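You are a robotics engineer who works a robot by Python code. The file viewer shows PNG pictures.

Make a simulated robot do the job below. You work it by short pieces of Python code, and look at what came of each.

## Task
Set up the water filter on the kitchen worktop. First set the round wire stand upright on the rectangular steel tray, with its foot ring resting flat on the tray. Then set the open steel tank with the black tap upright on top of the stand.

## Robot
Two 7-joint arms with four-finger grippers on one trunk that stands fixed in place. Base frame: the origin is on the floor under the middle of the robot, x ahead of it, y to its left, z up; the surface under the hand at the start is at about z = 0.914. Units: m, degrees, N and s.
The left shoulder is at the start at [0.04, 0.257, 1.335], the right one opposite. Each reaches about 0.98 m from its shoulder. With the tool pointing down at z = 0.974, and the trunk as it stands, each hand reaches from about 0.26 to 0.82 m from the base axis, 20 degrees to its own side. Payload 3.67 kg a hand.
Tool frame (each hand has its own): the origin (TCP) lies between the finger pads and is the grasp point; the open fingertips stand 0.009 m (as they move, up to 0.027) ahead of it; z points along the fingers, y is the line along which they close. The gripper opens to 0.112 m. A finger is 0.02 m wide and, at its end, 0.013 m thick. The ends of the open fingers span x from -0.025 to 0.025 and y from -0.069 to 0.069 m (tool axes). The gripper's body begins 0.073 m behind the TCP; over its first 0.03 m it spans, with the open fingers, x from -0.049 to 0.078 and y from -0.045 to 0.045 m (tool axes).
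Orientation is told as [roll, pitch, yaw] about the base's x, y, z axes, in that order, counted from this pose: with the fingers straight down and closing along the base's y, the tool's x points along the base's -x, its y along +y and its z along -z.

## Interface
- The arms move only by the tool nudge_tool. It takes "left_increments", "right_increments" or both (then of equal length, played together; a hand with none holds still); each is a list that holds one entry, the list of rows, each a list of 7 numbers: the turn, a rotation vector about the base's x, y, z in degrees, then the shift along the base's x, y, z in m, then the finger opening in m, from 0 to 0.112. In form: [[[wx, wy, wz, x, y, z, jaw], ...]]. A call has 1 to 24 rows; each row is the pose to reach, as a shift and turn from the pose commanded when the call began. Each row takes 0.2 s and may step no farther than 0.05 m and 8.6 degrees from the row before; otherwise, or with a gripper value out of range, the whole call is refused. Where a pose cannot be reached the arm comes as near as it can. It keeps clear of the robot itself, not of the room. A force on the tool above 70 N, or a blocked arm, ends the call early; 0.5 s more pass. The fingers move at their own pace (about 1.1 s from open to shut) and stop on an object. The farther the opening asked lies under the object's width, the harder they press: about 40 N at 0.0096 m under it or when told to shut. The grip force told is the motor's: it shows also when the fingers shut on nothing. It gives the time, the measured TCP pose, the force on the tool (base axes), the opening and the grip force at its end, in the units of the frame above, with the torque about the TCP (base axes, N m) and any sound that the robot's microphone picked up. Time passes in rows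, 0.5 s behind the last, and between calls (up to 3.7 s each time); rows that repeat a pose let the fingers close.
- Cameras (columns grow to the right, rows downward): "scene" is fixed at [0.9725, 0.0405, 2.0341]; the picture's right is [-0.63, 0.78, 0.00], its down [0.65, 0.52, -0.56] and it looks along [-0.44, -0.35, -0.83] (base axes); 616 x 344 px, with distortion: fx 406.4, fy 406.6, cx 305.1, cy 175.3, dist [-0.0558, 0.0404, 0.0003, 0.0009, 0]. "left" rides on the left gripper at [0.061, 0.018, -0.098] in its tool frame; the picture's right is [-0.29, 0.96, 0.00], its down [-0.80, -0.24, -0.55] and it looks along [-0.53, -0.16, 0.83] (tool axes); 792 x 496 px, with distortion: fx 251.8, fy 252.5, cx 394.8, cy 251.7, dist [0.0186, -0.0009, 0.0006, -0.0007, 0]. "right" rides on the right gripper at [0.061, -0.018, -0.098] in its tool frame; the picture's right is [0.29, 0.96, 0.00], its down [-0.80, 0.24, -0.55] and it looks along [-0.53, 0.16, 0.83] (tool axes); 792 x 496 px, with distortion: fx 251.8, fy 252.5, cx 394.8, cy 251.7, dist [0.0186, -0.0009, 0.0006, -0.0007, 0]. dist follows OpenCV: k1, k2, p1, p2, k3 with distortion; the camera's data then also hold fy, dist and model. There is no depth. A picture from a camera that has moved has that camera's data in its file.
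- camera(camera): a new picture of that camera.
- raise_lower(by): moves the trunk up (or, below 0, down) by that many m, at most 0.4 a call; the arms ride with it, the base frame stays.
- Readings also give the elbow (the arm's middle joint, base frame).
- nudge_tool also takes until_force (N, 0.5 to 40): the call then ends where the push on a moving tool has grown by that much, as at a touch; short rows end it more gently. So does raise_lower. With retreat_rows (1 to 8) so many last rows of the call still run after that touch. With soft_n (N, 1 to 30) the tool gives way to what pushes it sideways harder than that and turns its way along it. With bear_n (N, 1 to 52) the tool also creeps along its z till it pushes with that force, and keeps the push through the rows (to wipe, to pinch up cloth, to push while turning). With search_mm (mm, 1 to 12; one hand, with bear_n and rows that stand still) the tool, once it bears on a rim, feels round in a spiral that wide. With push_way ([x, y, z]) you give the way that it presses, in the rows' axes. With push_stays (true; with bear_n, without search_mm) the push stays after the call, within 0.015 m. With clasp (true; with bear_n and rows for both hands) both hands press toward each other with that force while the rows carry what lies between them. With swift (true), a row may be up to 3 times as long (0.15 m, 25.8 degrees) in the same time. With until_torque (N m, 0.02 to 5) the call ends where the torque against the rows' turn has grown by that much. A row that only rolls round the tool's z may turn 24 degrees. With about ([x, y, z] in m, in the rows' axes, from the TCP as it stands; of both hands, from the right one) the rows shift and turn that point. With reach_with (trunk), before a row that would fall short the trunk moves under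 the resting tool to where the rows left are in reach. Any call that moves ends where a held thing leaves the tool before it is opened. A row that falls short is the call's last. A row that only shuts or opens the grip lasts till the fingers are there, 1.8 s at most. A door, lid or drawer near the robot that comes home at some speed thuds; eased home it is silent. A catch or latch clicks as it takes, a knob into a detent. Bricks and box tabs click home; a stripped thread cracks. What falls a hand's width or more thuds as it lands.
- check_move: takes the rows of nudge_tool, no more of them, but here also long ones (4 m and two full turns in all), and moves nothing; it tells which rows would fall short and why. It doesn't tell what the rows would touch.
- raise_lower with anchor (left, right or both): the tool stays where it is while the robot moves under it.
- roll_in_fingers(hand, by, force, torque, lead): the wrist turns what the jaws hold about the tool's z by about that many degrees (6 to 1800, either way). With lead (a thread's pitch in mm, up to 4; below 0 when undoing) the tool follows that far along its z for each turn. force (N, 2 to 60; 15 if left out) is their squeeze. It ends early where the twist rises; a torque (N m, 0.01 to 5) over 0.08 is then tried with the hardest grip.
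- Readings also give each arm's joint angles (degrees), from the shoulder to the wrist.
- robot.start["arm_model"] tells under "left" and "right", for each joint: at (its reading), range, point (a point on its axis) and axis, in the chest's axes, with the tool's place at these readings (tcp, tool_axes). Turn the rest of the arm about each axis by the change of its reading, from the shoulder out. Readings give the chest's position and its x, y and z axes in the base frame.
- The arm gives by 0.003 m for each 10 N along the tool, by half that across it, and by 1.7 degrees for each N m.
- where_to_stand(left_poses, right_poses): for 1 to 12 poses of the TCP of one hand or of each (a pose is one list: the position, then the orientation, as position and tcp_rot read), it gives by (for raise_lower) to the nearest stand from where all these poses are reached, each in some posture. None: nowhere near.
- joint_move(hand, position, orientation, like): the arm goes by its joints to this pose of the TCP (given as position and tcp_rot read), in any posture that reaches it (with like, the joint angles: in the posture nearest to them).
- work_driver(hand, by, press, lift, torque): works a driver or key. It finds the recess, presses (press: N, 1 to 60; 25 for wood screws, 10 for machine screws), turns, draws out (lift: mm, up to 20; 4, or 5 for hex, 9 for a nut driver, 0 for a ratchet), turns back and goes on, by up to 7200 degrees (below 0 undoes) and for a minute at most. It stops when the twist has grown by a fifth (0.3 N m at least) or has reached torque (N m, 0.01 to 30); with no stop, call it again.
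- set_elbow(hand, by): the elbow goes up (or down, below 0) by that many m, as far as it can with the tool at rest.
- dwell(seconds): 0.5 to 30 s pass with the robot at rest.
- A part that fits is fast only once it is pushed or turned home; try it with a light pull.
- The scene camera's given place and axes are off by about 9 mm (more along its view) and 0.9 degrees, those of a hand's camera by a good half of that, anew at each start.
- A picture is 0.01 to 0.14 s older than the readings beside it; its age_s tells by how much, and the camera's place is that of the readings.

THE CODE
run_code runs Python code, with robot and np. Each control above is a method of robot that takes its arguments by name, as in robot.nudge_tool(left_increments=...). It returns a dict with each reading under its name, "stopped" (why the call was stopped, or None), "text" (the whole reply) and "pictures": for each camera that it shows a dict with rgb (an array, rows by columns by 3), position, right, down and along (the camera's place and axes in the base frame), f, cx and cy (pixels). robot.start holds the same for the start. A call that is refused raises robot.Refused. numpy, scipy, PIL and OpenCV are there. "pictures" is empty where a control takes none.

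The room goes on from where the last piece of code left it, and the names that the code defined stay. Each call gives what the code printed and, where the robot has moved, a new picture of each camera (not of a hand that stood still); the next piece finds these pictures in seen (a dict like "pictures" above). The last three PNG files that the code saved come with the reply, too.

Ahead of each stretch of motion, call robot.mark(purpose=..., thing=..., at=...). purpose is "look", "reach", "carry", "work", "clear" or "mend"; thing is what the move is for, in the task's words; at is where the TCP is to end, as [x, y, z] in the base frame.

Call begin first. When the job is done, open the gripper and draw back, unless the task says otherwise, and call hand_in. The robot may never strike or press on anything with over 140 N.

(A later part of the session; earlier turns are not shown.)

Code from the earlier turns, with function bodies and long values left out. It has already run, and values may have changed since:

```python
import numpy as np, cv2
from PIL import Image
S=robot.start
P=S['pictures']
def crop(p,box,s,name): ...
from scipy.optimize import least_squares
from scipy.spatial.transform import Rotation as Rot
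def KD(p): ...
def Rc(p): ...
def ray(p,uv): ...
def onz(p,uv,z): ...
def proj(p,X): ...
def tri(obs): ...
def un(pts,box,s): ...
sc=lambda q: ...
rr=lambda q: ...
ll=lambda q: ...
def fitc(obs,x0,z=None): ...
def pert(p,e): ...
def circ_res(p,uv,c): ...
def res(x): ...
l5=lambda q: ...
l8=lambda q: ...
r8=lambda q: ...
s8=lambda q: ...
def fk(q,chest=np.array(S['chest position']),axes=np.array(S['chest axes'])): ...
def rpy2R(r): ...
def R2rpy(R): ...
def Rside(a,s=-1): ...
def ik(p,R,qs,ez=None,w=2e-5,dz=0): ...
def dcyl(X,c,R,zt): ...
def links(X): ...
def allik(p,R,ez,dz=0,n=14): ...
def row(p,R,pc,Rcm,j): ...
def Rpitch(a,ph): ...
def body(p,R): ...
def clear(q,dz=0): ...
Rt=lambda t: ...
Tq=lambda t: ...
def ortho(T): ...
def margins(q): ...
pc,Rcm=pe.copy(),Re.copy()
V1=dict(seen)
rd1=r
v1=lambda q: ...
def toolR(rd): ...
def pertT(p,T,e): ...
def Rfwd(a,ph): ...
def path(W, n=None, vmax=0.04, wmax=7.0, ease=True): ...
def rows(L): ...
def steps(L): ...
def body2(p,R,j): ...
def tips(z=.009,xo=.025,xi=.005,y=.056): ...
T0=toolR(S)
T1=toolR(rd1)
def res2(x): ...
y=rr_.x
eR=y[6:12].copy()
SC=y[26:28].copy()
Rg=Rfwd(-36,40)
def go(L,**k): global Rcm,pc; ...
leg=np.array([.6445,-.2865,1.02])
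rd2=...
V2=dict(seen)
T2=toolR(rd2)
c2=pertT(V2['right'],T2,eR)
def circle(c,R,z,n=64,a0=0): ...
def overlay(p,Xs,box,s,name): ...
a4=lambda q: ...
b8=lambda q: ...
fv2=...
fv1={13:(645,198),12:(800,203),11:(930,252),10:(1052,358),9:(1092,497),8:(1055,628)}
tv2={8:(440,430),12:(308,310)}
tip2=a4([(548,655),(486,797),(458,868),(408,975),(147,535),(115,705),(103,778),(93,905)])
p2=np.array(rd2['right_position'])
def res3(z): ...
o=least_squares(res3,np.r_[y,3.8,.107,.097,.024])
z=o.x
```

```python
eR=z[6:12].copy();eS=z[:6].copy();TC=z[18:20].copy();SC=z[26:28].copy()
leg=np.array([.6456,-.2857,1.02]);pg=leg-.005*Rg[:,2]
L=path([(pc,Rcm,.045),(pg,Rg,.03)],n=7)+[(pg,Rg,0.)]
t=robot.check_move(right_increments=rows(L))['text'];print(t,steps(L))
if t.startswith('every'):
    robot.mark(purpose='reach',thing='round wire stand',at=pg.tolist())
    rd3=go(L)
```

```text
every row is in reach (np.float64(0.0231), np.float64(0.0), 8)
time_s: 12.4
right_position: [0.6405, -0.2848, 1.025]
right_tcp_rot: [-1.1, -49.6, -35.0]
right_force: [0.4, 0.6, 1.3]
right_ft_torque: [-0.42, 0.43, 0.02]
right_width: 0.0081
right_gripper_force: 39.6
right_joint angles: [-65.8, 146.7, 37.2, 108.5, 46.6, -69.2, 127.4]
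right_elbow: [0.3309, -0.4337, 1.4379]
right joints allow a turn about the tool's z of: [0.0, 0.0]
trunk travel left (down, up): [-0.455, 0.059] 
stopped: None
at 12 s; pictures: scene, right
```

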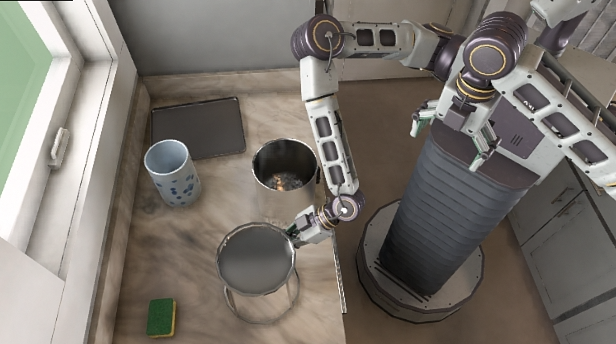

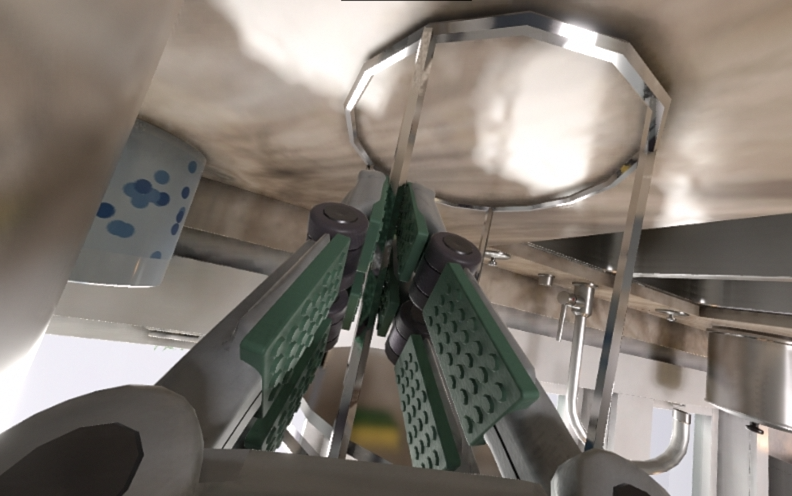

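```python
V3=dict(seen)
L=path([(pc,Rcm,0),(pg+[.006,0,.09],Rg,0)],n=7)
t=robot.check_move(right_increments=rows(L))['text'];print(t,steps(L))
if t.startswith('every'):
    robot.mark(purpose='carry',thing='round wire stand',at=[.38,-.79,1.03])
    rd4=go(L)
```

```text
every row is in reach (np.float64(0.0204), np.float64(0.0), 7)
time_s: 14.6
right_position: [0.6491, -0.2823, 1.1116]
right_tcp_rot: [-0.5, -49.5, -35.5]
right_force: [0.0, 0.6, -4.7]
right_ft_torque: [0.29, 0.6, 0.1]
right_width: 0.0081
right_gripper_force: 39.3
right_joint angles: [-56.5, 143.6, 39.8, 111.5, 54.3, -71.0, 119.1]
right_elbow: [0.3019, -0.4487, 1.4764]
right joints allow a turn about the tool's z of: [50.0, -290.0]
trunk travel left (down, up): [-0.455, 0.059] 
stopped: None
at 15 s; pictures: scene, right
```

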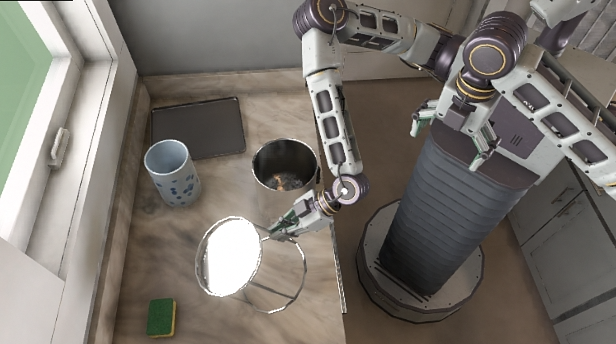

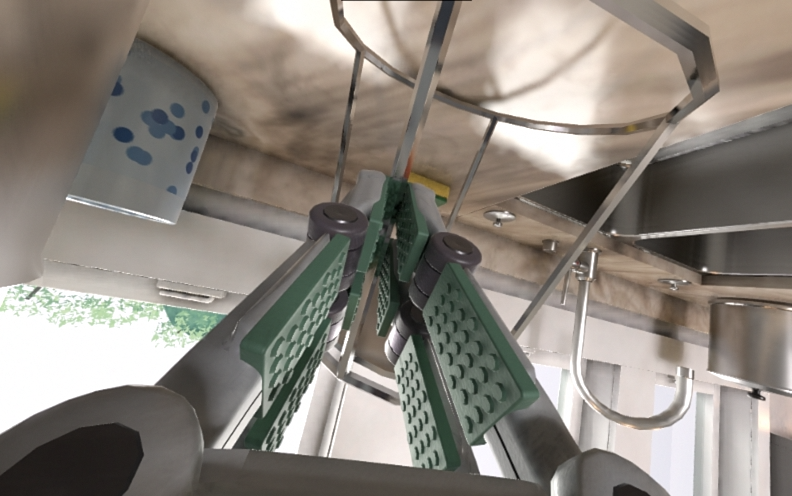

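```python
V4=dict(seen);T4=toolR(rd4);T3=toolR(rd3)
overlay(V4['right'],[],(300,0,740,420),3,'a.png')
overlay(V4['scene'],[],(180,195,330,330),8,'b.png')
overlay(V3['right'],[],(300,0,740,420),3,'c.png')
```

```text
at 15 s; pictures: a.png, b.png, c.png
```

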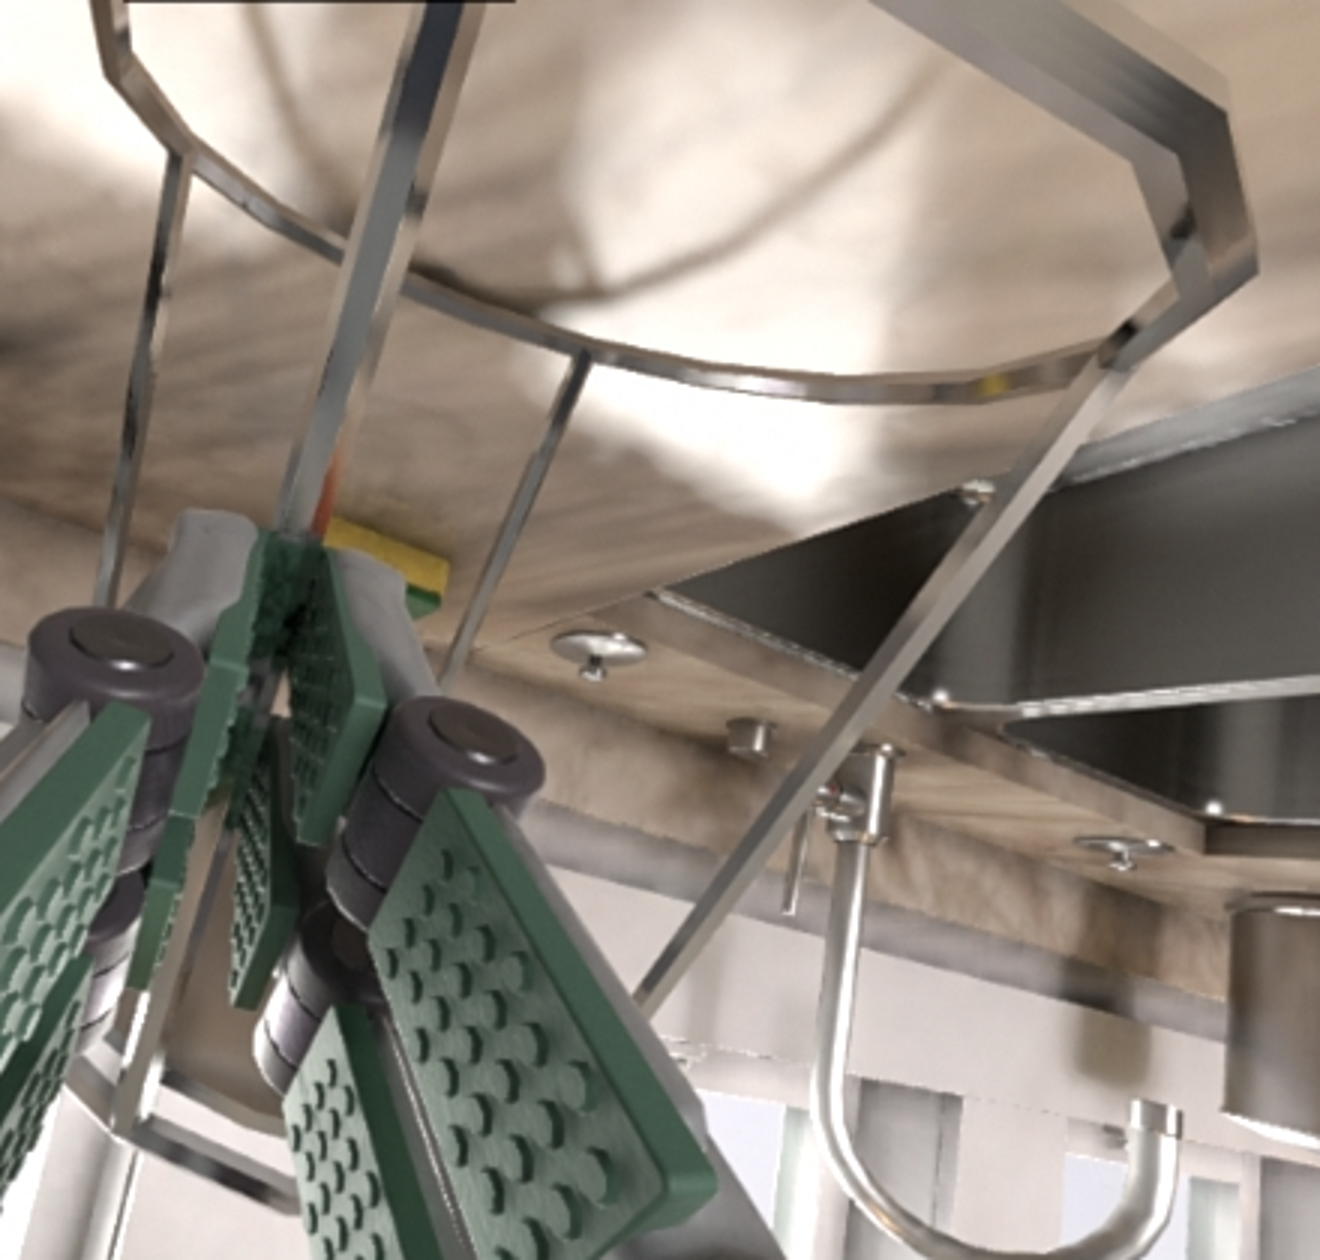

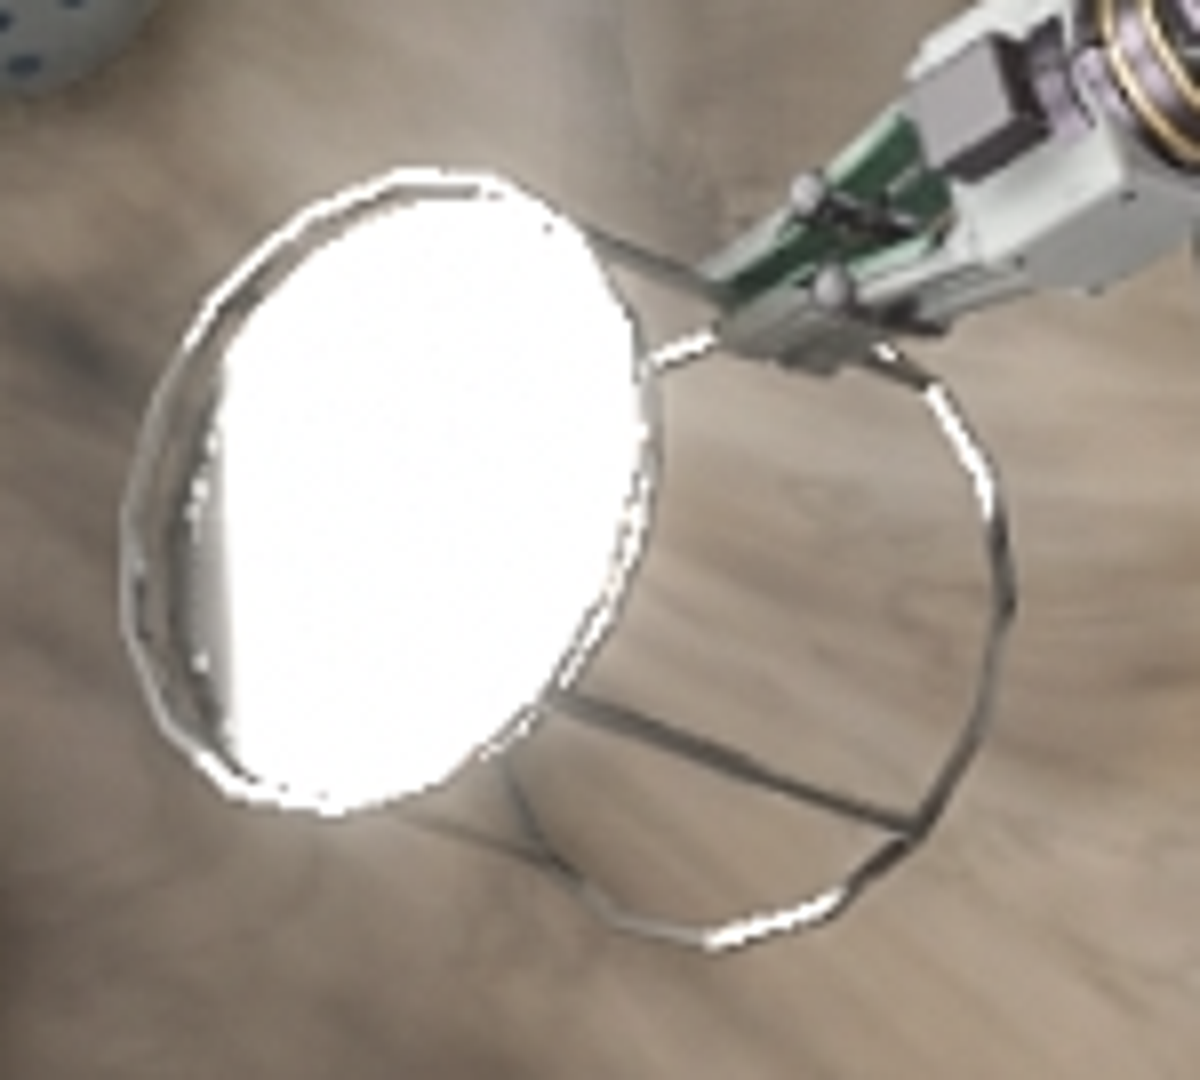

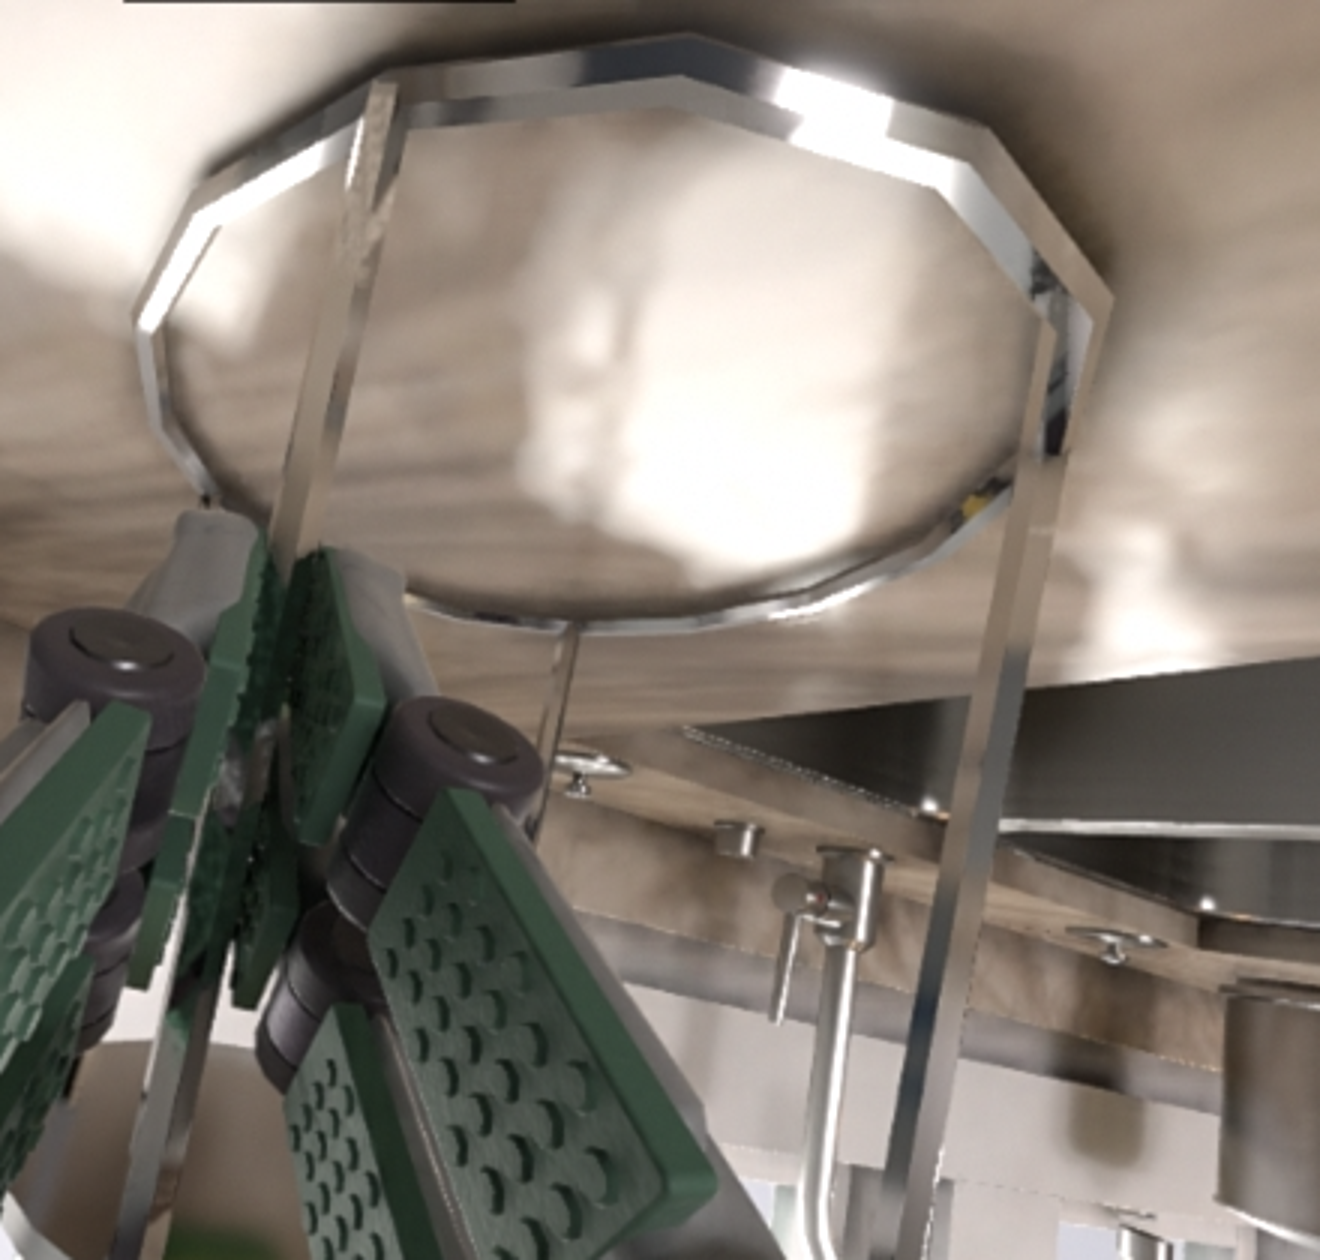

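```python
Fm=circle([0,0],.1062,0,16,0);Tm=circle([0,0],.0955,.198,16,0)
def fitstand(obs,x0):
    def f(x):
        R=Rot.from_rotvec(x[3:]).as_matrix()
        return np.concatenate([(proj(c,M@R.T+x[:3])-uv).ravel() for c,M,uv in obs])
    o=least_squares(f,x0);R=Rot.from_rotvec(o.x[3:]).as_matrix()
    print('foot centre',o.x[:3],'rotvec',np.degrees(o.x[3:]).round(1),'tilt',np.degrees(np.arccos(R[2,2])).round(1),'lowest',(Fm@R.T+o.x[:3])[:,2].min().round(4),'rms',o.fun.std().round(2))
    return o.x[:3],R
a3=lambda q:un(q,(300,0),3)
c3=pertT(V3['right'],T3,eR);c4=pertT(V4['right'],T4,eR);cS=pert(P['scene'],eS)
o3,R3=fitstand([(c3,Fm[[8,7,6,5,4,0,12,11,10,9]],a3([(382,102),(685,68),(962,155),(1075,305),(1042,455),(572,627),(210,503),(160,425),(150,325),(205,208)]))],np.r_[SC,.92,0,0,.06])
ob=[(c4,np.r_[Fm[[12,11,0,4,5,6]],Tm[[8]]],a3([(183,148),(117,62),(585,347),(1115,352),(1220,272),(1180,130),(128,1125)]))]
o4,R4=fitstand(ob,np.r_[SC,.95,.3,.4,.06])
o4,R4=fitstand(ob+[(cS,Fm[[4,0]],un([(915,832),(560,870)],(180,195),8))],np.r_[SC,.95,.3,.4,.06])
for o_,R_,rd,T in((o3,R3,rd3,T3),(o4,R4,rd4,T4)):
    A=(np.array([Fm[8],Tm[8]])@R_.T+o_-rd['right_position'])@T;print(A)
    for xx in(.025,.005,-.005,-.025):
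        s=(xx-A[0,0])/(A[1,0]-A[0,0]);print('   ',(A[0]+s*(A[1]-A[0])).round(4),round(s*.198,3))
    print('com',(R_@[0,0,.13]+o_-rd['right_position']));F=Fm@R_.T+o_;print(F[F[:,2].argmin()])
```

```text
foot centre [ 0.7478 -0.281   0.921 ] rotvec [-0.4 -1.   3.2] tilt 1.1 lowest 0.919 rms 1.13
foot centre [ 0.7143 -0.2689  0.9729] rotvec [16.5 24.9 -8.6] tilt 29.8 lowest 0.9205 rms 0.83
foot centre [ 0.7141 -0.2689  0.9731] rotvec [16.6 25.  -8.5] tilt 29.9 lowest 0.9205 rms 1.04
[[ 0.0792  0.0004  0.0703]
 [-0.0748  0.0038 -0.0546]]
    [0.025  0.0016 0.0263] 0.07
    [0.005  0.0021 0.0101] 0.095
    [-0.005   0.0023  0.002 ] 0.108
    [-0.025   0.0027 -0.0142] 0.134
com [0.105  0.0048 0.026 ]
[ 0.6476 -0.2458  0.919 ]
[[ 0.0944  0.0006  0.0316]
 [-0.102   0.0011  0.0045]]
    [0.025  0.0008 0.022 ] 0.07
    [0.005  0.0008 0.0192] 0.09
    [-0.005   0.0008  0.0178] 0.1
    [-0.025   0.0009  0.0151] 0.12
com [ 0.1162 -0.0264 -0.0259]
[ 0.7938 -0.3153  0.9205]
at 15 s; pictures: none, as the robot has not moved
```

```python
d=robot.dwell(seconds=1.0)
print({k:d[k] for k in d if k.startswith('right')})
c2=pertT(V2['right'],T2,eR)
def oncyl(p,uv,c,R,far=False):
    d=ray(p,uv);o=p['position'];oo=o[:2]-c
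    A=(d[:,:2]**2).sum(1);B=d[:,:2]@oo;D=np.sqrt(np.maximum(B*B-A*(oo@oo-R*R),0))
    return o+d*((-B+(D if far else -D))/A)[:,None]
print('cam',c2['position'])
d_=ray(c2,b8([(180,212)]))[0];oo=SC-c2['position'][:2];print('plate R',abs(d_[0]*oo[1]-d_[1]*oo[0])/np.linalg.norm(d_[:2]))
d_=ray(c2,b8([(98,305)]))[0];print('ring outer R',abs(d_[0]*oo[1]-d_[1]*oo[0])/np.linalg.norm(d_[:2]))
print('plate',oncyl(c2,b8([(610,290),(600,340)]),SC,.088))
print('ring',oncyl(c2,b8([(610,432),(595,500)]),SC,.095))
```

```text
{'right_position': [0.6486, -0.2824, 1.1112], 'right_tcp_rot': [0.1, -50.1, -36.1], 'right_force': [0.6, 0.5, -4.9], 'right_mean force': [0.07, 0.5, -4.78], 'right_ft_torque': [0.28, 0.53, 0.06], 'right_width': 0.0081, 'right_gripper_force': 39.6, 'right_joint angles': [-56.6, 143.7, 39.7, 111.7, 53.6, -71.5, 120.2], 'right_elbow': [0.2992, -0.4477, 1.4745]}
cam [ 0.4872 -0.1852  1.1023]
plate R 0.09098640407195659
ring outer R 0.0977400162554176
plate [[ 0.6586 -0.2733  1.1039]
 [ 0.6586 -0.2732  1.1086]]
ring [[ 0.6522 -0.2669  1.1161]
 [ 0.6522 -0.2669  1.1221]]
at 16 s; pictures: scene
```

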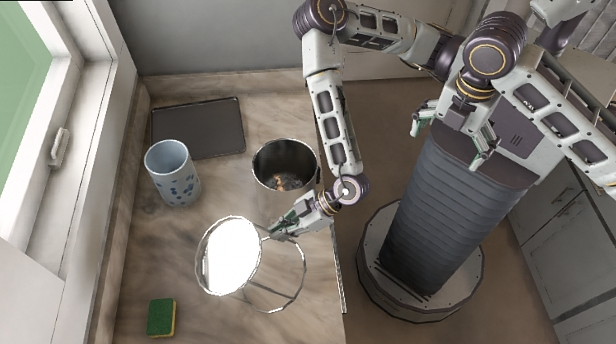

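```python
robot.mark(purpose='mend',thing='round wire stand',at=[.59,-.235,1.02])
rd5=robot.raise_lower(by=-0.10,anchor='right')
print(rd5['text'])
```

```text
time_s: 17.6
left_position: [0.4272, -0.0453, 1.3576]
left_tcp_rot: [0.1, 0.1, 0.0]
left_force: [-0.2, 0.6, 0.5]
left_ft_torque: [0.0, 0.01, 0.01]
left_width: 0.1121
left_gripper_force: 0.1
left_joint angles: [116.5, 13.0, -70.6, 85.3, -63.9, 115.2, -97.2]
left_elbow: [0.3498, 0.3062, 1.4004]
right_position: [0.6479, -0.2831, 1.113]
right_tcp_rot: [0.0, -50.1, -35.8]
right_force: [-1.4, 0.6, -3.6]
right_ft_torque: [0.22, 0.54, 0.01]
right_width: 0.0081
right_gripper_force: 40.0
right_joint angles: [-47.1, 140.2, 43.9, 112.8, 62.8, -75.0, 109.3]
right_elbow: [0.2626, -0.4655, 1.4115]
trunk travel left (down, up): [-0.355, 0.159]
chest position: [0.006, -0.0008, 1.2332]
chest axes: [[1.0, 0.0, -0.0047], [0.0, 1.0, 0.0011], [0.0047, -0.0011, 1.0]]
at 18 s; pictures: scene, left
```

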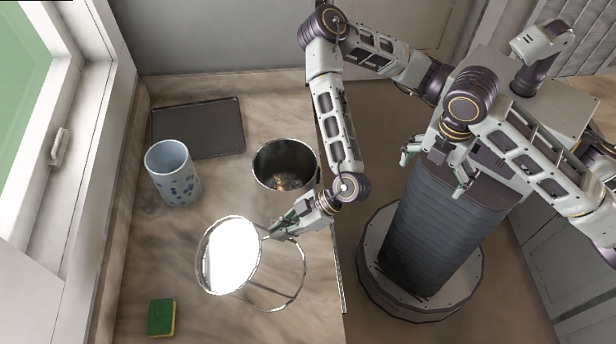

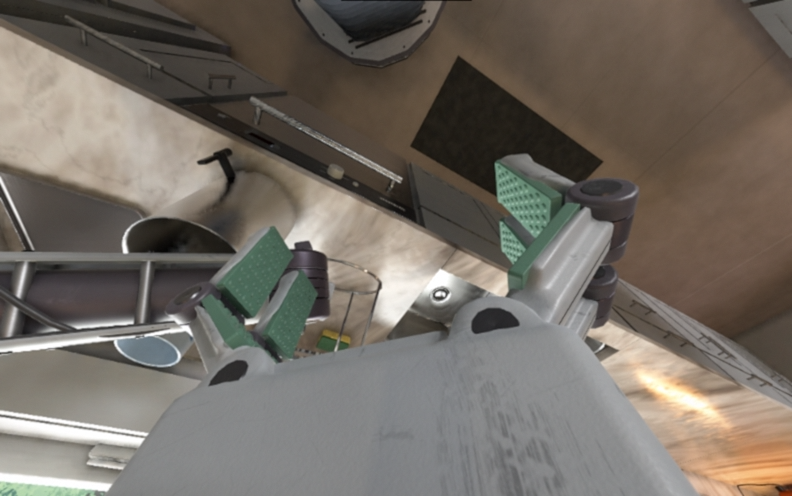

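```python
g=robot.camera(camera='right');V5=g['pictures'];print({k:g[k] for k in g if k.startswith('right')})
T5=toolR(rd5);c5=pertT(V5['right'],T5,eR)
def track(pa,pb,uv,h=9,s=14):
    A=cv2.cvtColor(pa['rgb'],cv2.COLOR_RGB2GRAY);B=cv2.cvtColor(pb['rgb'],cv2.COLOR_RGB2GRAY)
    u,st,er=cv2.calcOpticalFlowPyrLK(A,B,np.float32(uv).reshape(-1,1,2),None,winSize=(2*h+1,2*h+1),maxLevel=2);return u.reshape(-1,2)
uv=track(V4['right'],V5['right'],ob[0][2]);print(uv-ob[0][2])
o5,R5=fitstand([(c5,ob[0][1],uv)],np.r_[SC,.95,.3,.4,.06])
overlay(c5,[Fm@R5.T+o5,Tm@R5.T+o5],(300,0,740,420),3,'a.png')
p5=np.array(rd5['right_position'])
F=Fm@R5.T+o5;Cc=F[F[:,2].argmin()]
n5=R5[:,2];ax=np.cross(n5,[0,0,1]);ang=np.arcsin(np.linalg.norm(ax));ax/=np.linalg.norm(ax)
legA,legB=np.array([Fm[8],Tm[8]])@R5.T+o5;ld=(legB-legA)/np.linalg.norm(legB-legA)
def arc(s,yaw=16):
    Ry=Rot.from_rotvec(ld*np.radians(yaw)*s).as_matrix();Ra=Rot.from_rotvec(ax*ang*s).as_matrix()
    p=legA+Ry@(p5-legA);return Cc+Ra@(p-Cc),Ra@Ry@T5,0.
v=np.minimum(1,np.minimum(np.arange(1,13),np.arange(12,0,-1))/4);ss=np.cumsum(v)/v.sum()
L=[arc(s) for s in ss];print(L[-1][0],R2rpy(L[-1][1]),steps(L),pc,p5)
Ra=Rot.from_rotvec(ax*ang).as_matrix();print('end centre',Cc+Ra@(o5-Cc))
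q=np.array(rd5['right_joint angles'])
for p,R,j in L[1::2]:
    q,e=ik(p,R,q,dz=-.1);print(q.round(0),round(e,4),round(dcyl(body2(p,R,.03),TC,.088,1.146),3),clear(q,-.1))
print(robot.check_move(right_increments=rows(L))['text'])
```

```text
{}
[[-3.3152 -6.08  ]
 [-3.2992 -5.7619]
 [-2.0545 -4.5287]
 [-2.7064 -1.9923]
 [-2.8543 -1.0135]
 [-6.453  -2.2425]
 [ 0.2564 -2.7645]]
foot centre [ 0.7104 -0.2723  0.9725] rotvec [16.7 25.3 -9.3] tilt 30.3 lowest 0.9192 rms 1.04
[ 0.5824 -0.2384  1.0192] [ -1.99   -80.1014 -18.1723] (np.float64(0.0138), np.float64(3.77), 12) [ 0.6485 -0.2834  1.1132] [ 0.6479 -0.2831  1.113 ]
end centre [ 0.699  -0.2634  0.9192]
[-48. 140.  43. 115.  58. -75. 112.] 0.0 0.042 tcp [ 0.641 -0.278  1.107] elb [ 0.268 -0.465  1.407] | link-tank 0.126 body-tank 0.006 body-stand 0.000 link-L 0.196 body-L 0.272
[-49. 141.  41. 120.  48. -76. 120.] 0.0 0.04 tcp [ 0.626 -0.268  1.091] elb [ 0.272 -0.463  1.403] | link-tank 0.121 body-tank 0.004 body-stand 0.000 link-L 0.217 body-L 0.273
[-51. 142.  38. 125.  37. -80. 128.] 0.0 0.039 tcp [ 0.61  -0.257  1.071] elb [ 0.284 -0.456  1.395] | link-tank 0.126 body-tank 0.003 body-stand 0.010 link-L 0.238 body-L 0.285
[-55. 145.  35. 127.  26. -85. 134.] 0.0 0.04 tcp [ 0.596 -0.248  1.049] elb [ 0.301 -0.443  1.383] | link-tank 0.118 body-tank 0.003 body-stand 0.028 link-L 0.260 body-L 0.310
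[-60. 147.  33. 128.  17. -91. 138.] 0.0 0.041 tcp [ 0.586 -0.241  1.028] elb [ 0.318 -0.434  1.362] | link-tank 0.104 body-tank 0.005 body-stand 0.040 link-L 0.280 body-L 0.338
[-63. 147.  33. 128.  12. -93. 138.] 0.0 0.042 tcp [ 0.582 -0.238  1.019] elb [ 0.324 -0.434  1.348] | link-tank 0.097 body-tank 0.006 body-stand 0.045 link-L 0.292 body-L 0.351
every row is in reach
at 18 s; pictures: scene, a.png
```

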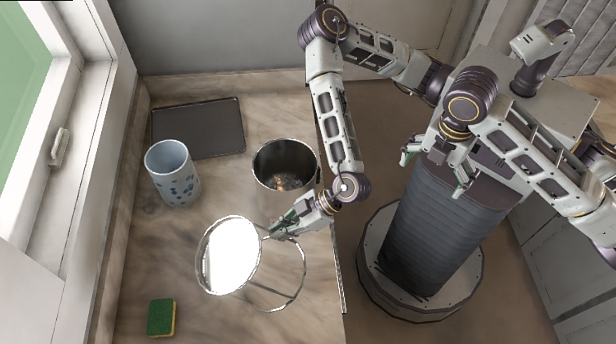

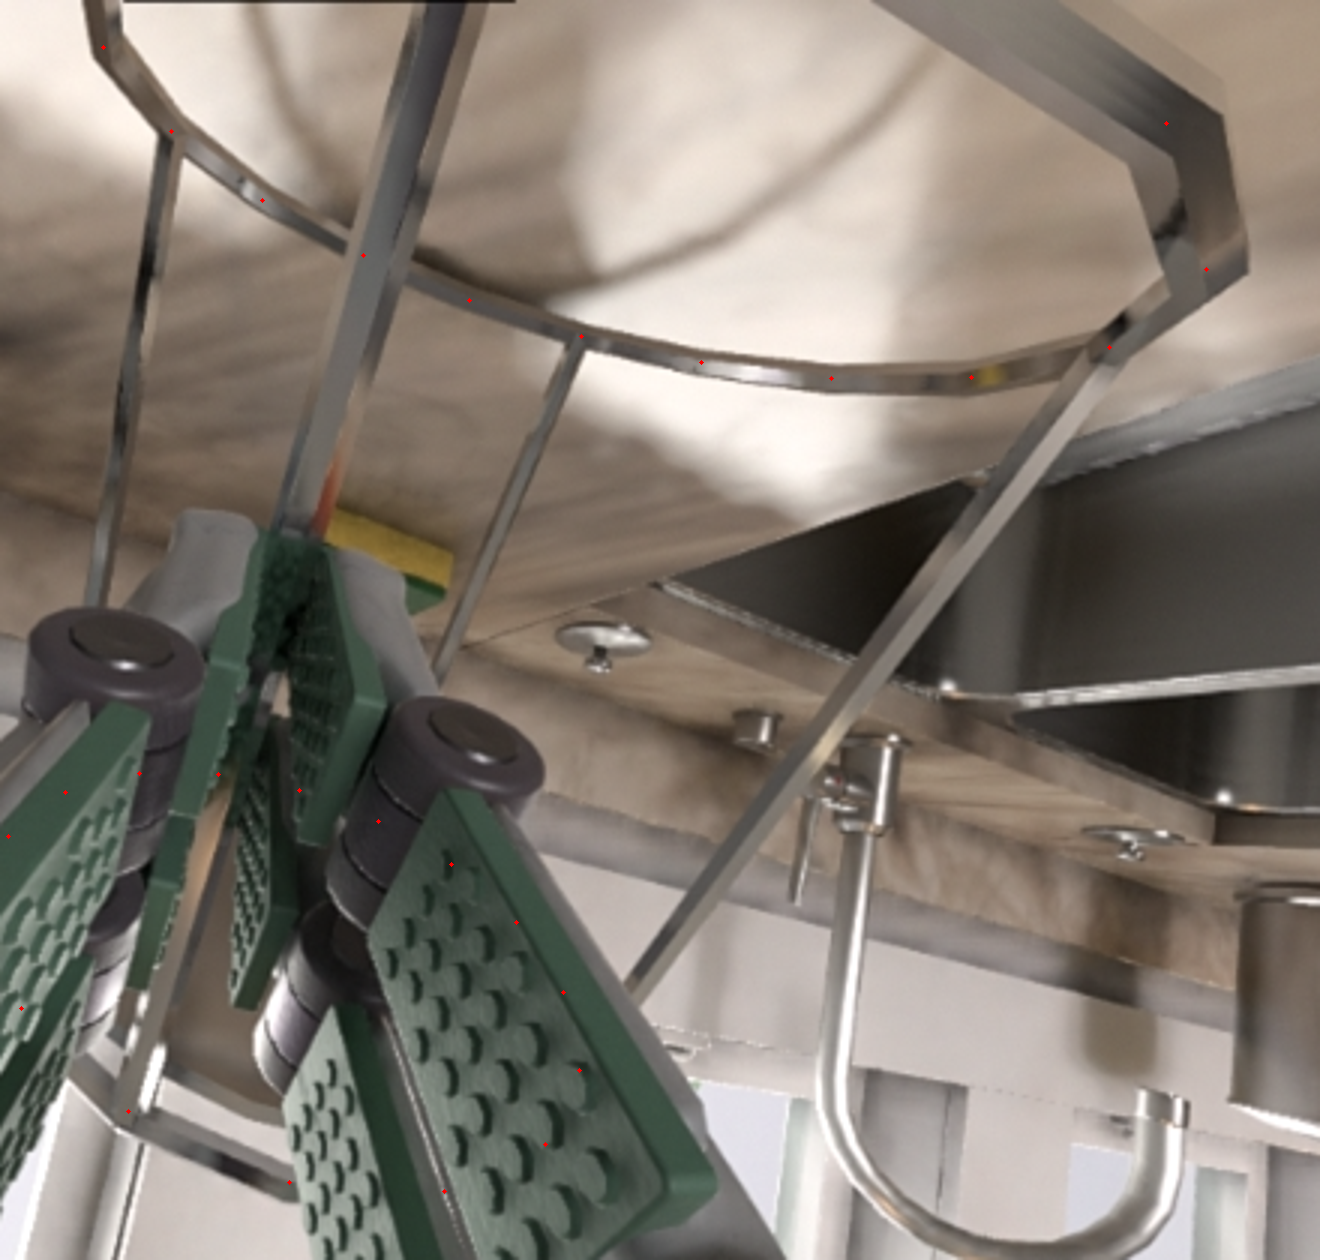

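```python
L=[(p+[0,0,.001*s],R,j) for (p,R,j),s in zip(L,ss)]
robot.mark(purpose='mend',thing='round wire stand',at=L[-1][0].tolist())
rd6=go(L)
```

```text
time_s: 19.8
right_position: [0.593, -0.244, 1.0412]
right_tcp_rot: [3.4, -74.3, -26.6]
right_force: [2.4, -0.3, -0.6]
right_ft_torque: [-0.04, -0.08, -0.05]
right_width: 0.0
right_gripper_force: 32.3
right_joint angles: [-60.1, 141.9, 38.1, 128.4, 19.9, -89.8, 131.7]
right_elbow: [0.3036, -0.4562, 1.3559]
right joints allow a turn about the tool's z of: [40.0, -300.0]
trunk travel left (down, up): [-0.355, 0.158]
stopped in row 9 (right hand): the held thing left the tool; the commanded pose is now the measured one 
stopped: stopped in row 9 (right hand): the held thing left the tool; the commanded pose is now the measured one
at 20 s; pictures: scene, right
```

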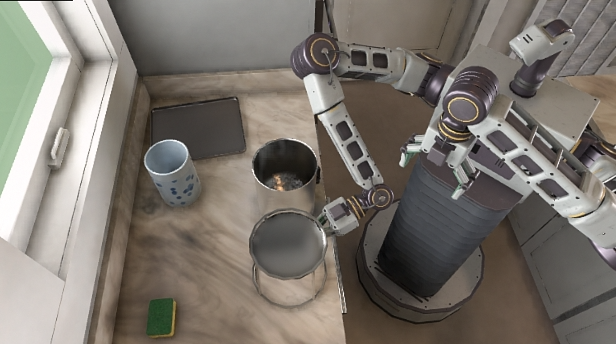

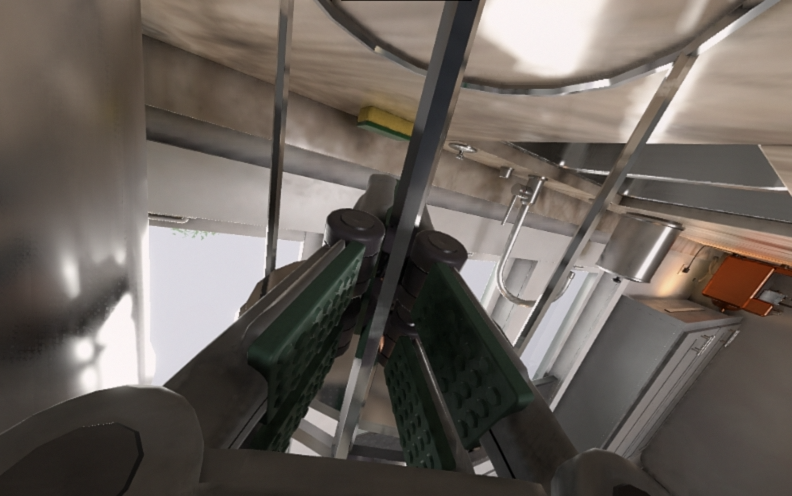

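```python
V6=dict(seen);T6=toolR(rd6);pc=np.array(rd6['right_position']);Rcm=T6.copy()
c6=pertT(V6['right'],T6,eR);print(V6['right']['position'],pc+T6@[.061,-.018,-.098])
overlay(c6,[],(220,0,792,496),2,'a.png')
overlay(pert(V6['scene'],eS),[circle(TC,.088,1.146,24)],(230,125,380,320),6,'b.png')
```

```text
[ 0.4856 -0.217   1.0102] [ 0.4843 -0.2162  1.0087]
at 20 s; pictures: a.png, b.png
```

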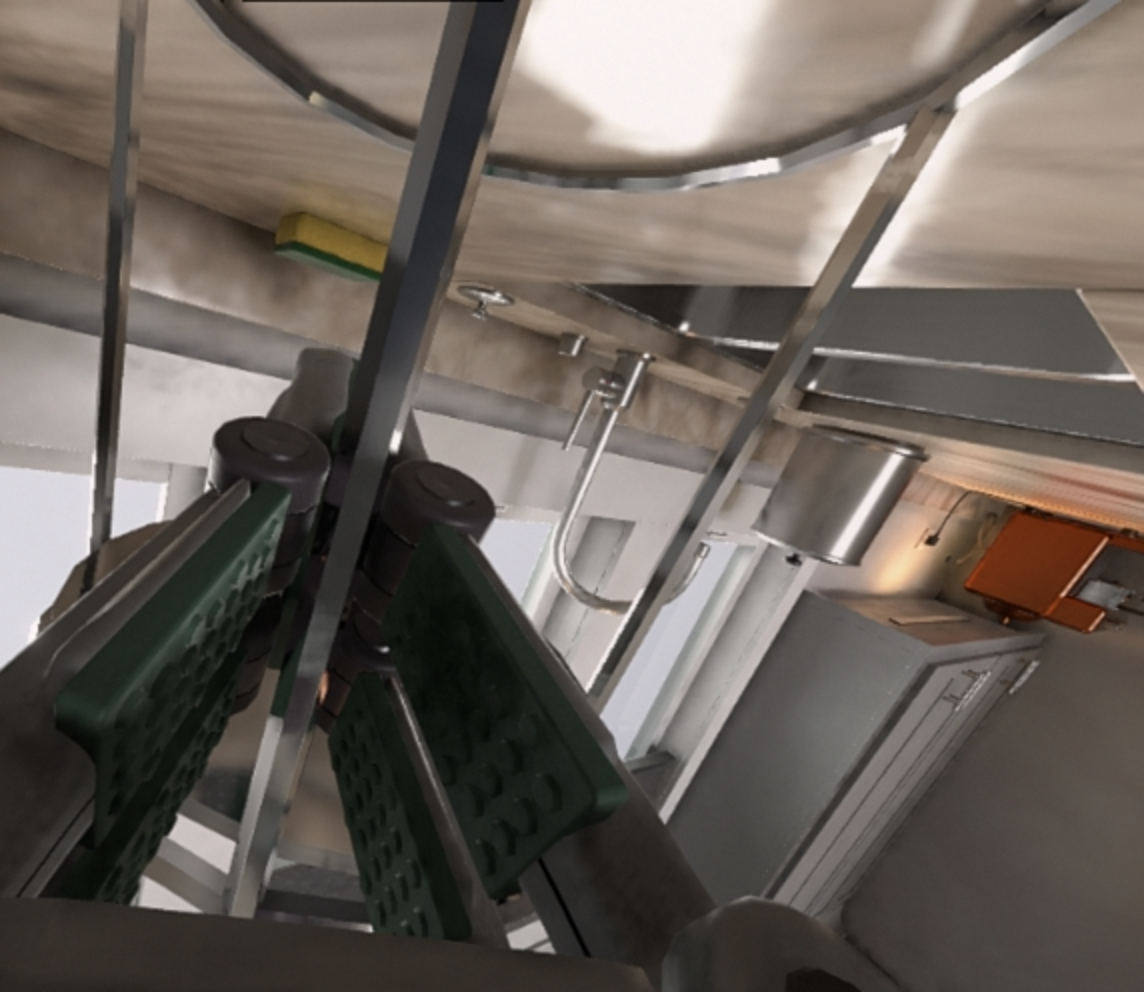

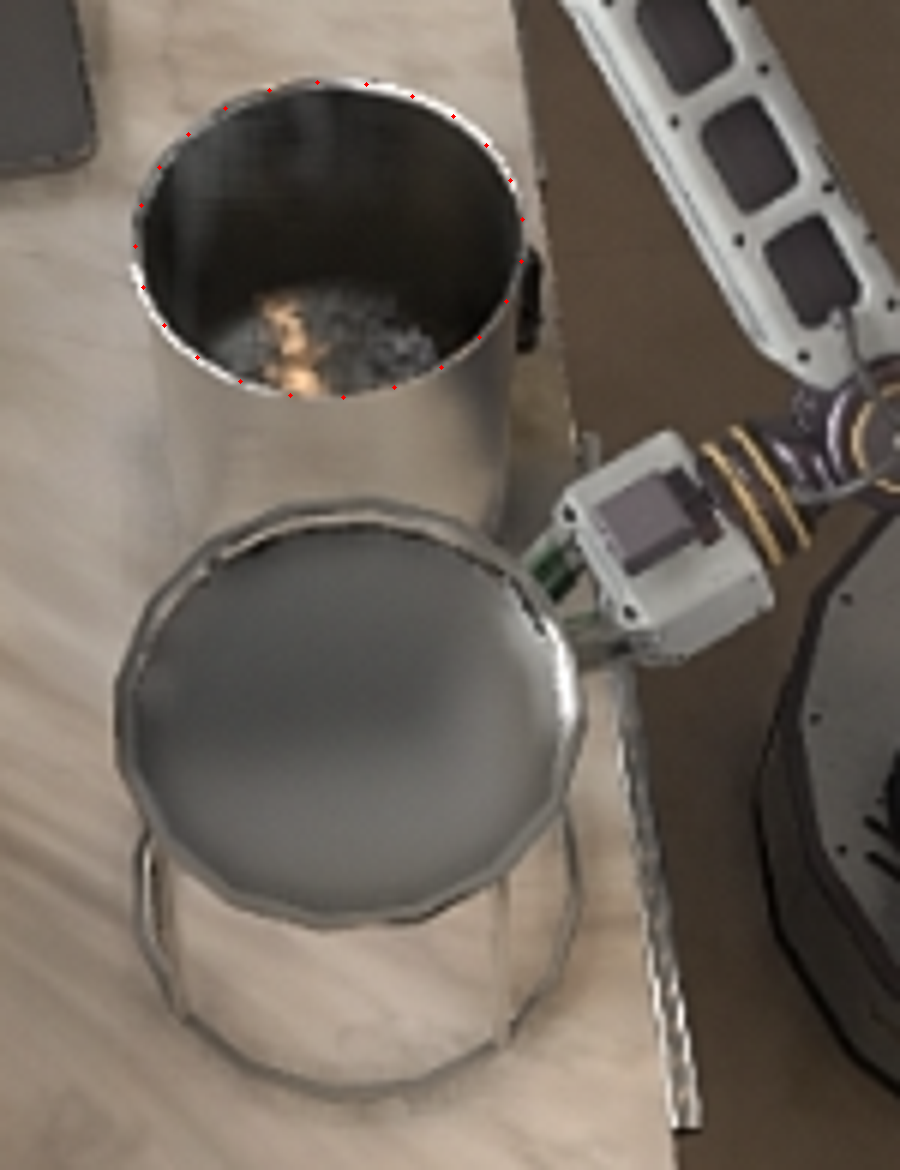

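```python
d=robot.dwell(seconds=.5);print({k:d[k] for k in d if k.startswith('right')})
g=robot.camera(camera='right');V7=g['pictures'];T7=toolR(d);c7=pertT(V7['right'],T7,eR);rd7=d
print(V7['right']['position'],np.array(d['right_position'])+T7@[.061,-.018,-.098])
overlay(c7,[],(220,0,792,496),2,'a.png')
s6=lambda q:un(q,(230,125),6)
print(fitc([(cS,s6([(140,870),(150,960),(182,1015),(260,1072),(340,1093),(430,1083),(503,1045),(555,975),(577,890)]))],[.7,-.26,.1],z=.92))
print(fitc([(cS,s6([(120,730),(140,620),(210,548),(290,508),(390,505),(480,540),(545,605),(582,700),(560,800),(500,872),(420,915),(330,922),(235,892),(150,820)]))],[.7,-.26,.1],z=1.119))
print(onz(cS,s6([(182,1015),(503,1045)]),.92))
```

```text
{'right_position': [0.5929, -0.244, 1.0413], 'right_tcp_rot': [3.9, -74.4, -27.2], 'right_force': [1.5, 0.0, 0.4], 'right_mean force': [1.96, -0.15, -0.32], 'right_ft_torque': [0.0, -0.08, -0.05], 'right_width': 0.0, 'right_gripper_force': 32.0, 'right_joint angles': [-60.1, 141.9, 38.1, 128.4, 19.8, -89.8, 131.8], 'right_elbow': [0.3036, -0.4562, 1.3559]}
[ 0.4855 -0.217   1.0102] [ 0.4843 -0.2159  1.0085]
(array([ 0.6623, -0.2497,  0.1059]), np.float64(0.0007))
(array([ 0.6628, -0.2491,  0.095 ]), np.float64(0.001))
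[[ 0.7672 -0.2681  0.92  ]
 [ 0.6818 -0.1442  0.92  ]]
at 20 s; pictures: scene, a.png
```

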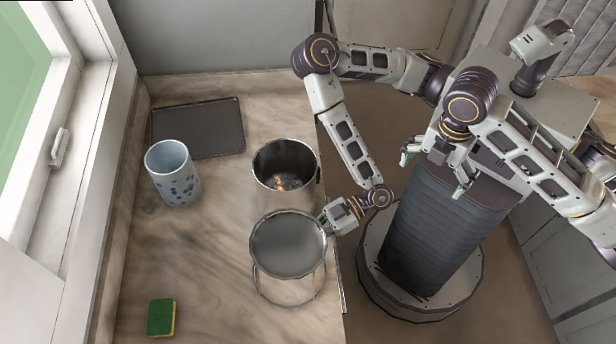

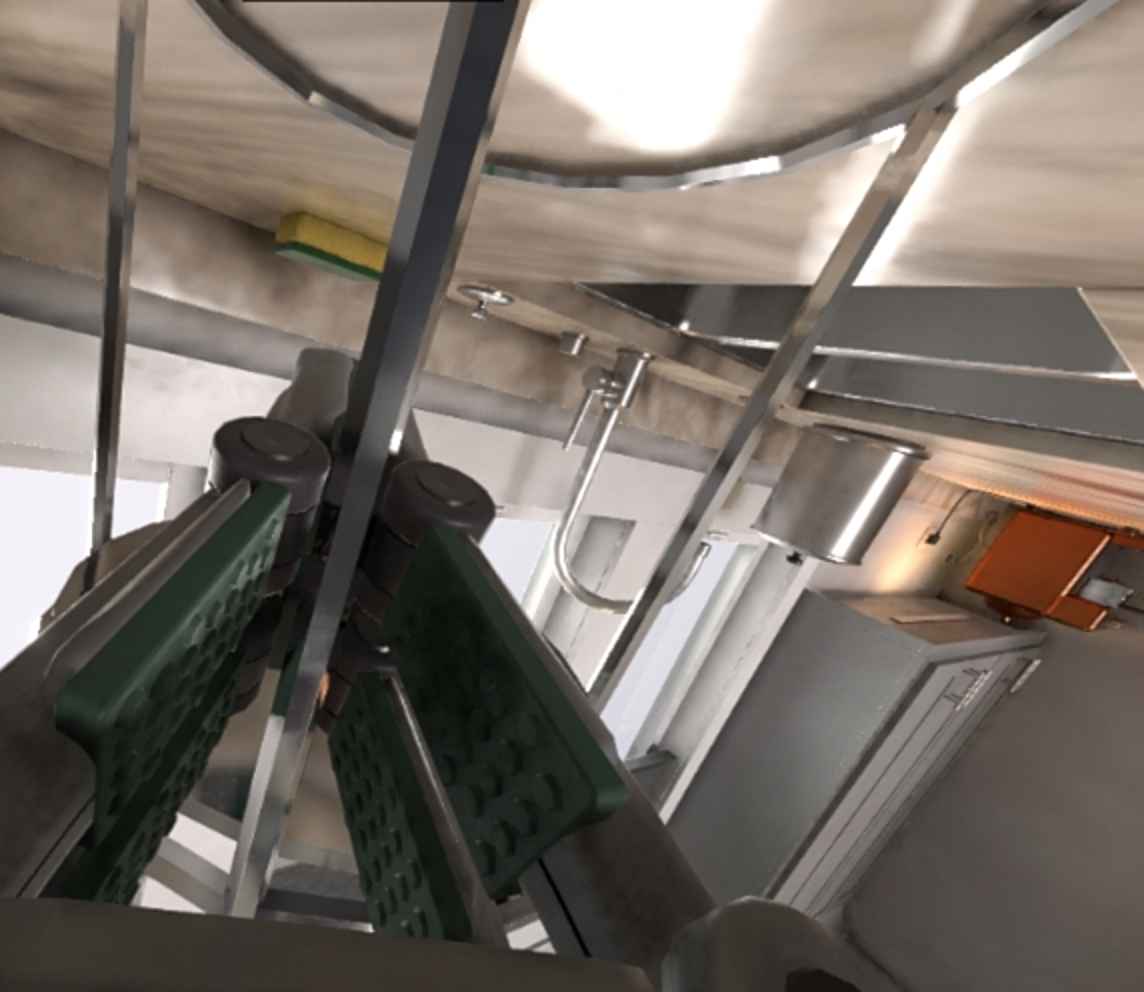

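```python
pc=np.array([.5929,-.244,1.0413])
def camT(p):  # tool axes from the camera's given axes
    return Rot.from_matrix(Rc(p).T@Mct).as_matrix()
Mct=Rot.from_matrix(np.mean([Rc(v)@T for v,T in((P['right'],T0),(V1['right'],T1),(V2['right'],T2),(V3['right'],T3),(V4['right'],T4),(V7['right'],T7))],0)).as_matrix()
print(Mct)
for v,rd in((P['right'],S),(V1['right'],rd1),(V2['right'],rd2),(V3['right'],rd3),(V4['right'],rd4),(V7['right'],rd7)):
    print(np.degrees(Rot.from_matrix(camT(v)@toolR(rd).T).as_rotvec()).round(2),camT(v).T@(v['position']-rd['right_position']))
Rcm=Rot.from_matrix((T6+T7)/2).as_matrix()
a2=lambda q:un(q,(220,0),2)
o7,R7=fitstand([(c7,np.r_[Fm[[4]],Tm[[8]]],a2([(935,108),(238,905)])),(cS,Fm[[0,4]],s6([(182,1015),(503,1045)]))],np.r_[.66,-.25,.92,0,0,-.17])
SC=np.array([.6625,-.2495])
Rg=Rside(-18);th=np.radians(143);pg=np.r_[SC+.094*np.array([np.cos(th),np.sin(th)]),1.113]+.004*Rg[:,2]
ppre=pg-.06*Rg[:,2];pback=pc-.08*Rcm[:,2]
L=[(pc,Rcm,.02)]+path([(pc,Rcm,.02),(pc-.05*Rcm[:,2],Rcm,.04),(pback,Rcm,.045),(ppre,Rg,.056)],n=20)
print(pg,ppre,steps(L))
q=np.array(rd7['right_joint angles'])
for p,R,j in L[1::2]+[(pg,Rg,.05)]:
    q,e=ik(p,R,q,dz=-.1);B=body2(p,R,j);print(q.round(0),round(e,4),round(j,3),round(dcyl(B,TC,.088,1.146),3),round(dcyl(B,SC,.103,1.122),3),clear(q,-.1))
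print(robot.check_move(right_increments=rows(L+[(pg,Rg,.05)]))['text'])
```

```text
[[ 0.2882  0.9576 -0.0003]
 [-0.7973  0.2398 -0.5539]
 [-0.5303  0.1599  0.8326]]
[0.01 0.14 0.07] [ 0.0615 -0.0188 -0.0977]
[ 0.08 -0.08  0.06] [ 0.0625 -0.02   -0.0974]
[ 0.04 -0.17  0.03] [ 0.0587 -0.018  -0.0982]
[0.03 0.03 0.  ] [ 0.0593 -0.0173 -0.0963]
[-0.01 -0.04  0.1 ] [ 0.0585 -0.0186 -0.0975]
[-0.05  0.09 -0.14] [ 0.0591 -0.0187 -0.0969]
foot centre [ 0.6633 -0.2499  0.9204] rotvec [ -0.   -0.2 -10.3] tilt 0.2 lowest 0.92 rms 0.18
[ 0.5912 -0.1942  1.113 ] [ 0.5342 -0.1756  1.113 ] (np.float64(0.032), np.float64(10.31), 21)
[-60. 142.  38. 129.  20. -90. 132.] 0.0 0.025 0.043 0.0 tcp [ 0.584 -0.24   1.044] elb [ 0.305 -0.457  1.355] | link-tank 0.110 body-tank 0.006 body-stand 0.000 link-L 0.280 body-L 0.316
[-59. 143.  40. 136.  23. -97. 133.] 0.0 0.042 0.046 0.0 tcp [ 0.538 -0.221  1.058] elb [ 0.305 -0.453  1.362] | link-tank 0.140 body-tank 0.006 body-stand 0.003 link-L 0.269 body-L 0.298
[ -59.  144.   43.  138.   26. -100.  133.] 0.0 0.047 0.06 0.011 tcp [ 0.522 -0.207  1.071] elb [ 0.308 -0.445  1.368] | link-tank 0.156 body-tank 0.017 body-stand 0.021 link-L 0.256 body-L 0.286
[ -58.  146.   44.  138.   28. -101.  129.] 0.0 0.05 0.069 0.014 tcp [ 0.522 -0.198  1.081] elb [ 0.311 -0.434  1.376] | link-tank 0.165 body-tank 0.027 body-stand 0.024 link-L 0.243 body-L 0.282
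[ -59.  147.   46.  137.   28. -104.  121.] 0.0 0.052 0.074 0.017 tcp [ 0.523 -0.191  1.09 ] elb [ 0.315 -0.429  1.374] | link-tank 0.169 body-tank 0.033 body-stand 0.027 link-L 0.236 body-L 0.267
[ -61.  147.   48.  137.   27. -107.  109.] 0.0 0.054 0.076 0.02 tcp [ 0.523 -0.185  1.098] elb [ 0.321 -0.428  1.365] | link-tank 0.165 body-tank 0.037 body-stand 0.030 link-L 0.237 body-L 0.254
[ -63.  147.   50.  136.   23. -109.   94.] 0.0 0.055 0.079 0.023 tcp [ 0.525 -0.181  1.105] elb [ 0.325 -0.428  1.355] | link-tank 0.159 body-tank 0.045 body-stand 0.032 link-L 0.241 body-L 0.247
[ -65.  147.   50.  136.   19. -111.   76.] 0.0 0.055 0.085 0.024 tcp [ 0.527 -0.178  1.109] elb [ 0.329 -0.428  1.347] | link-tank 0.153 body-tank 0.060 body-stand 0.034 link-L 0.247 body-L 0.249
[ -65.  147.   48.  136.   14. -111.   57.] 0.0 0.056 0.088 0.02 tcp [ 0.53  -0.176  1.112] elb [ 0.329 -0.428  1.346] | link-tank 0.148 body-tank 0.085 body-stand 0.030 link-L 0.253 body-L 0.247
[ -64.  147.   45.  136.   10. -110.   42.] 0.0 0.056 0.09 0.016 tcp [ 0.533 -0.176  1.113] elb [ 0.326 -0.429  1.35 ] | link-tank 0.147 body-tank 0.086 body-stand 0.026 link-L 0.257 body-L 0.248
[ -62.  146.   42.  129.    8. -100.   38.] 0.0 0.05 0.059 0.0 tcp [ 0.591 -0.194  1.113] elb [ 0.318 -0.438  1.357] | link-tank 0.128 body-tank 0.055 body-stand 0.000 link-L 0.259 body-L 0.270
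every row is in reach
at 20 s; pictures: scene
```

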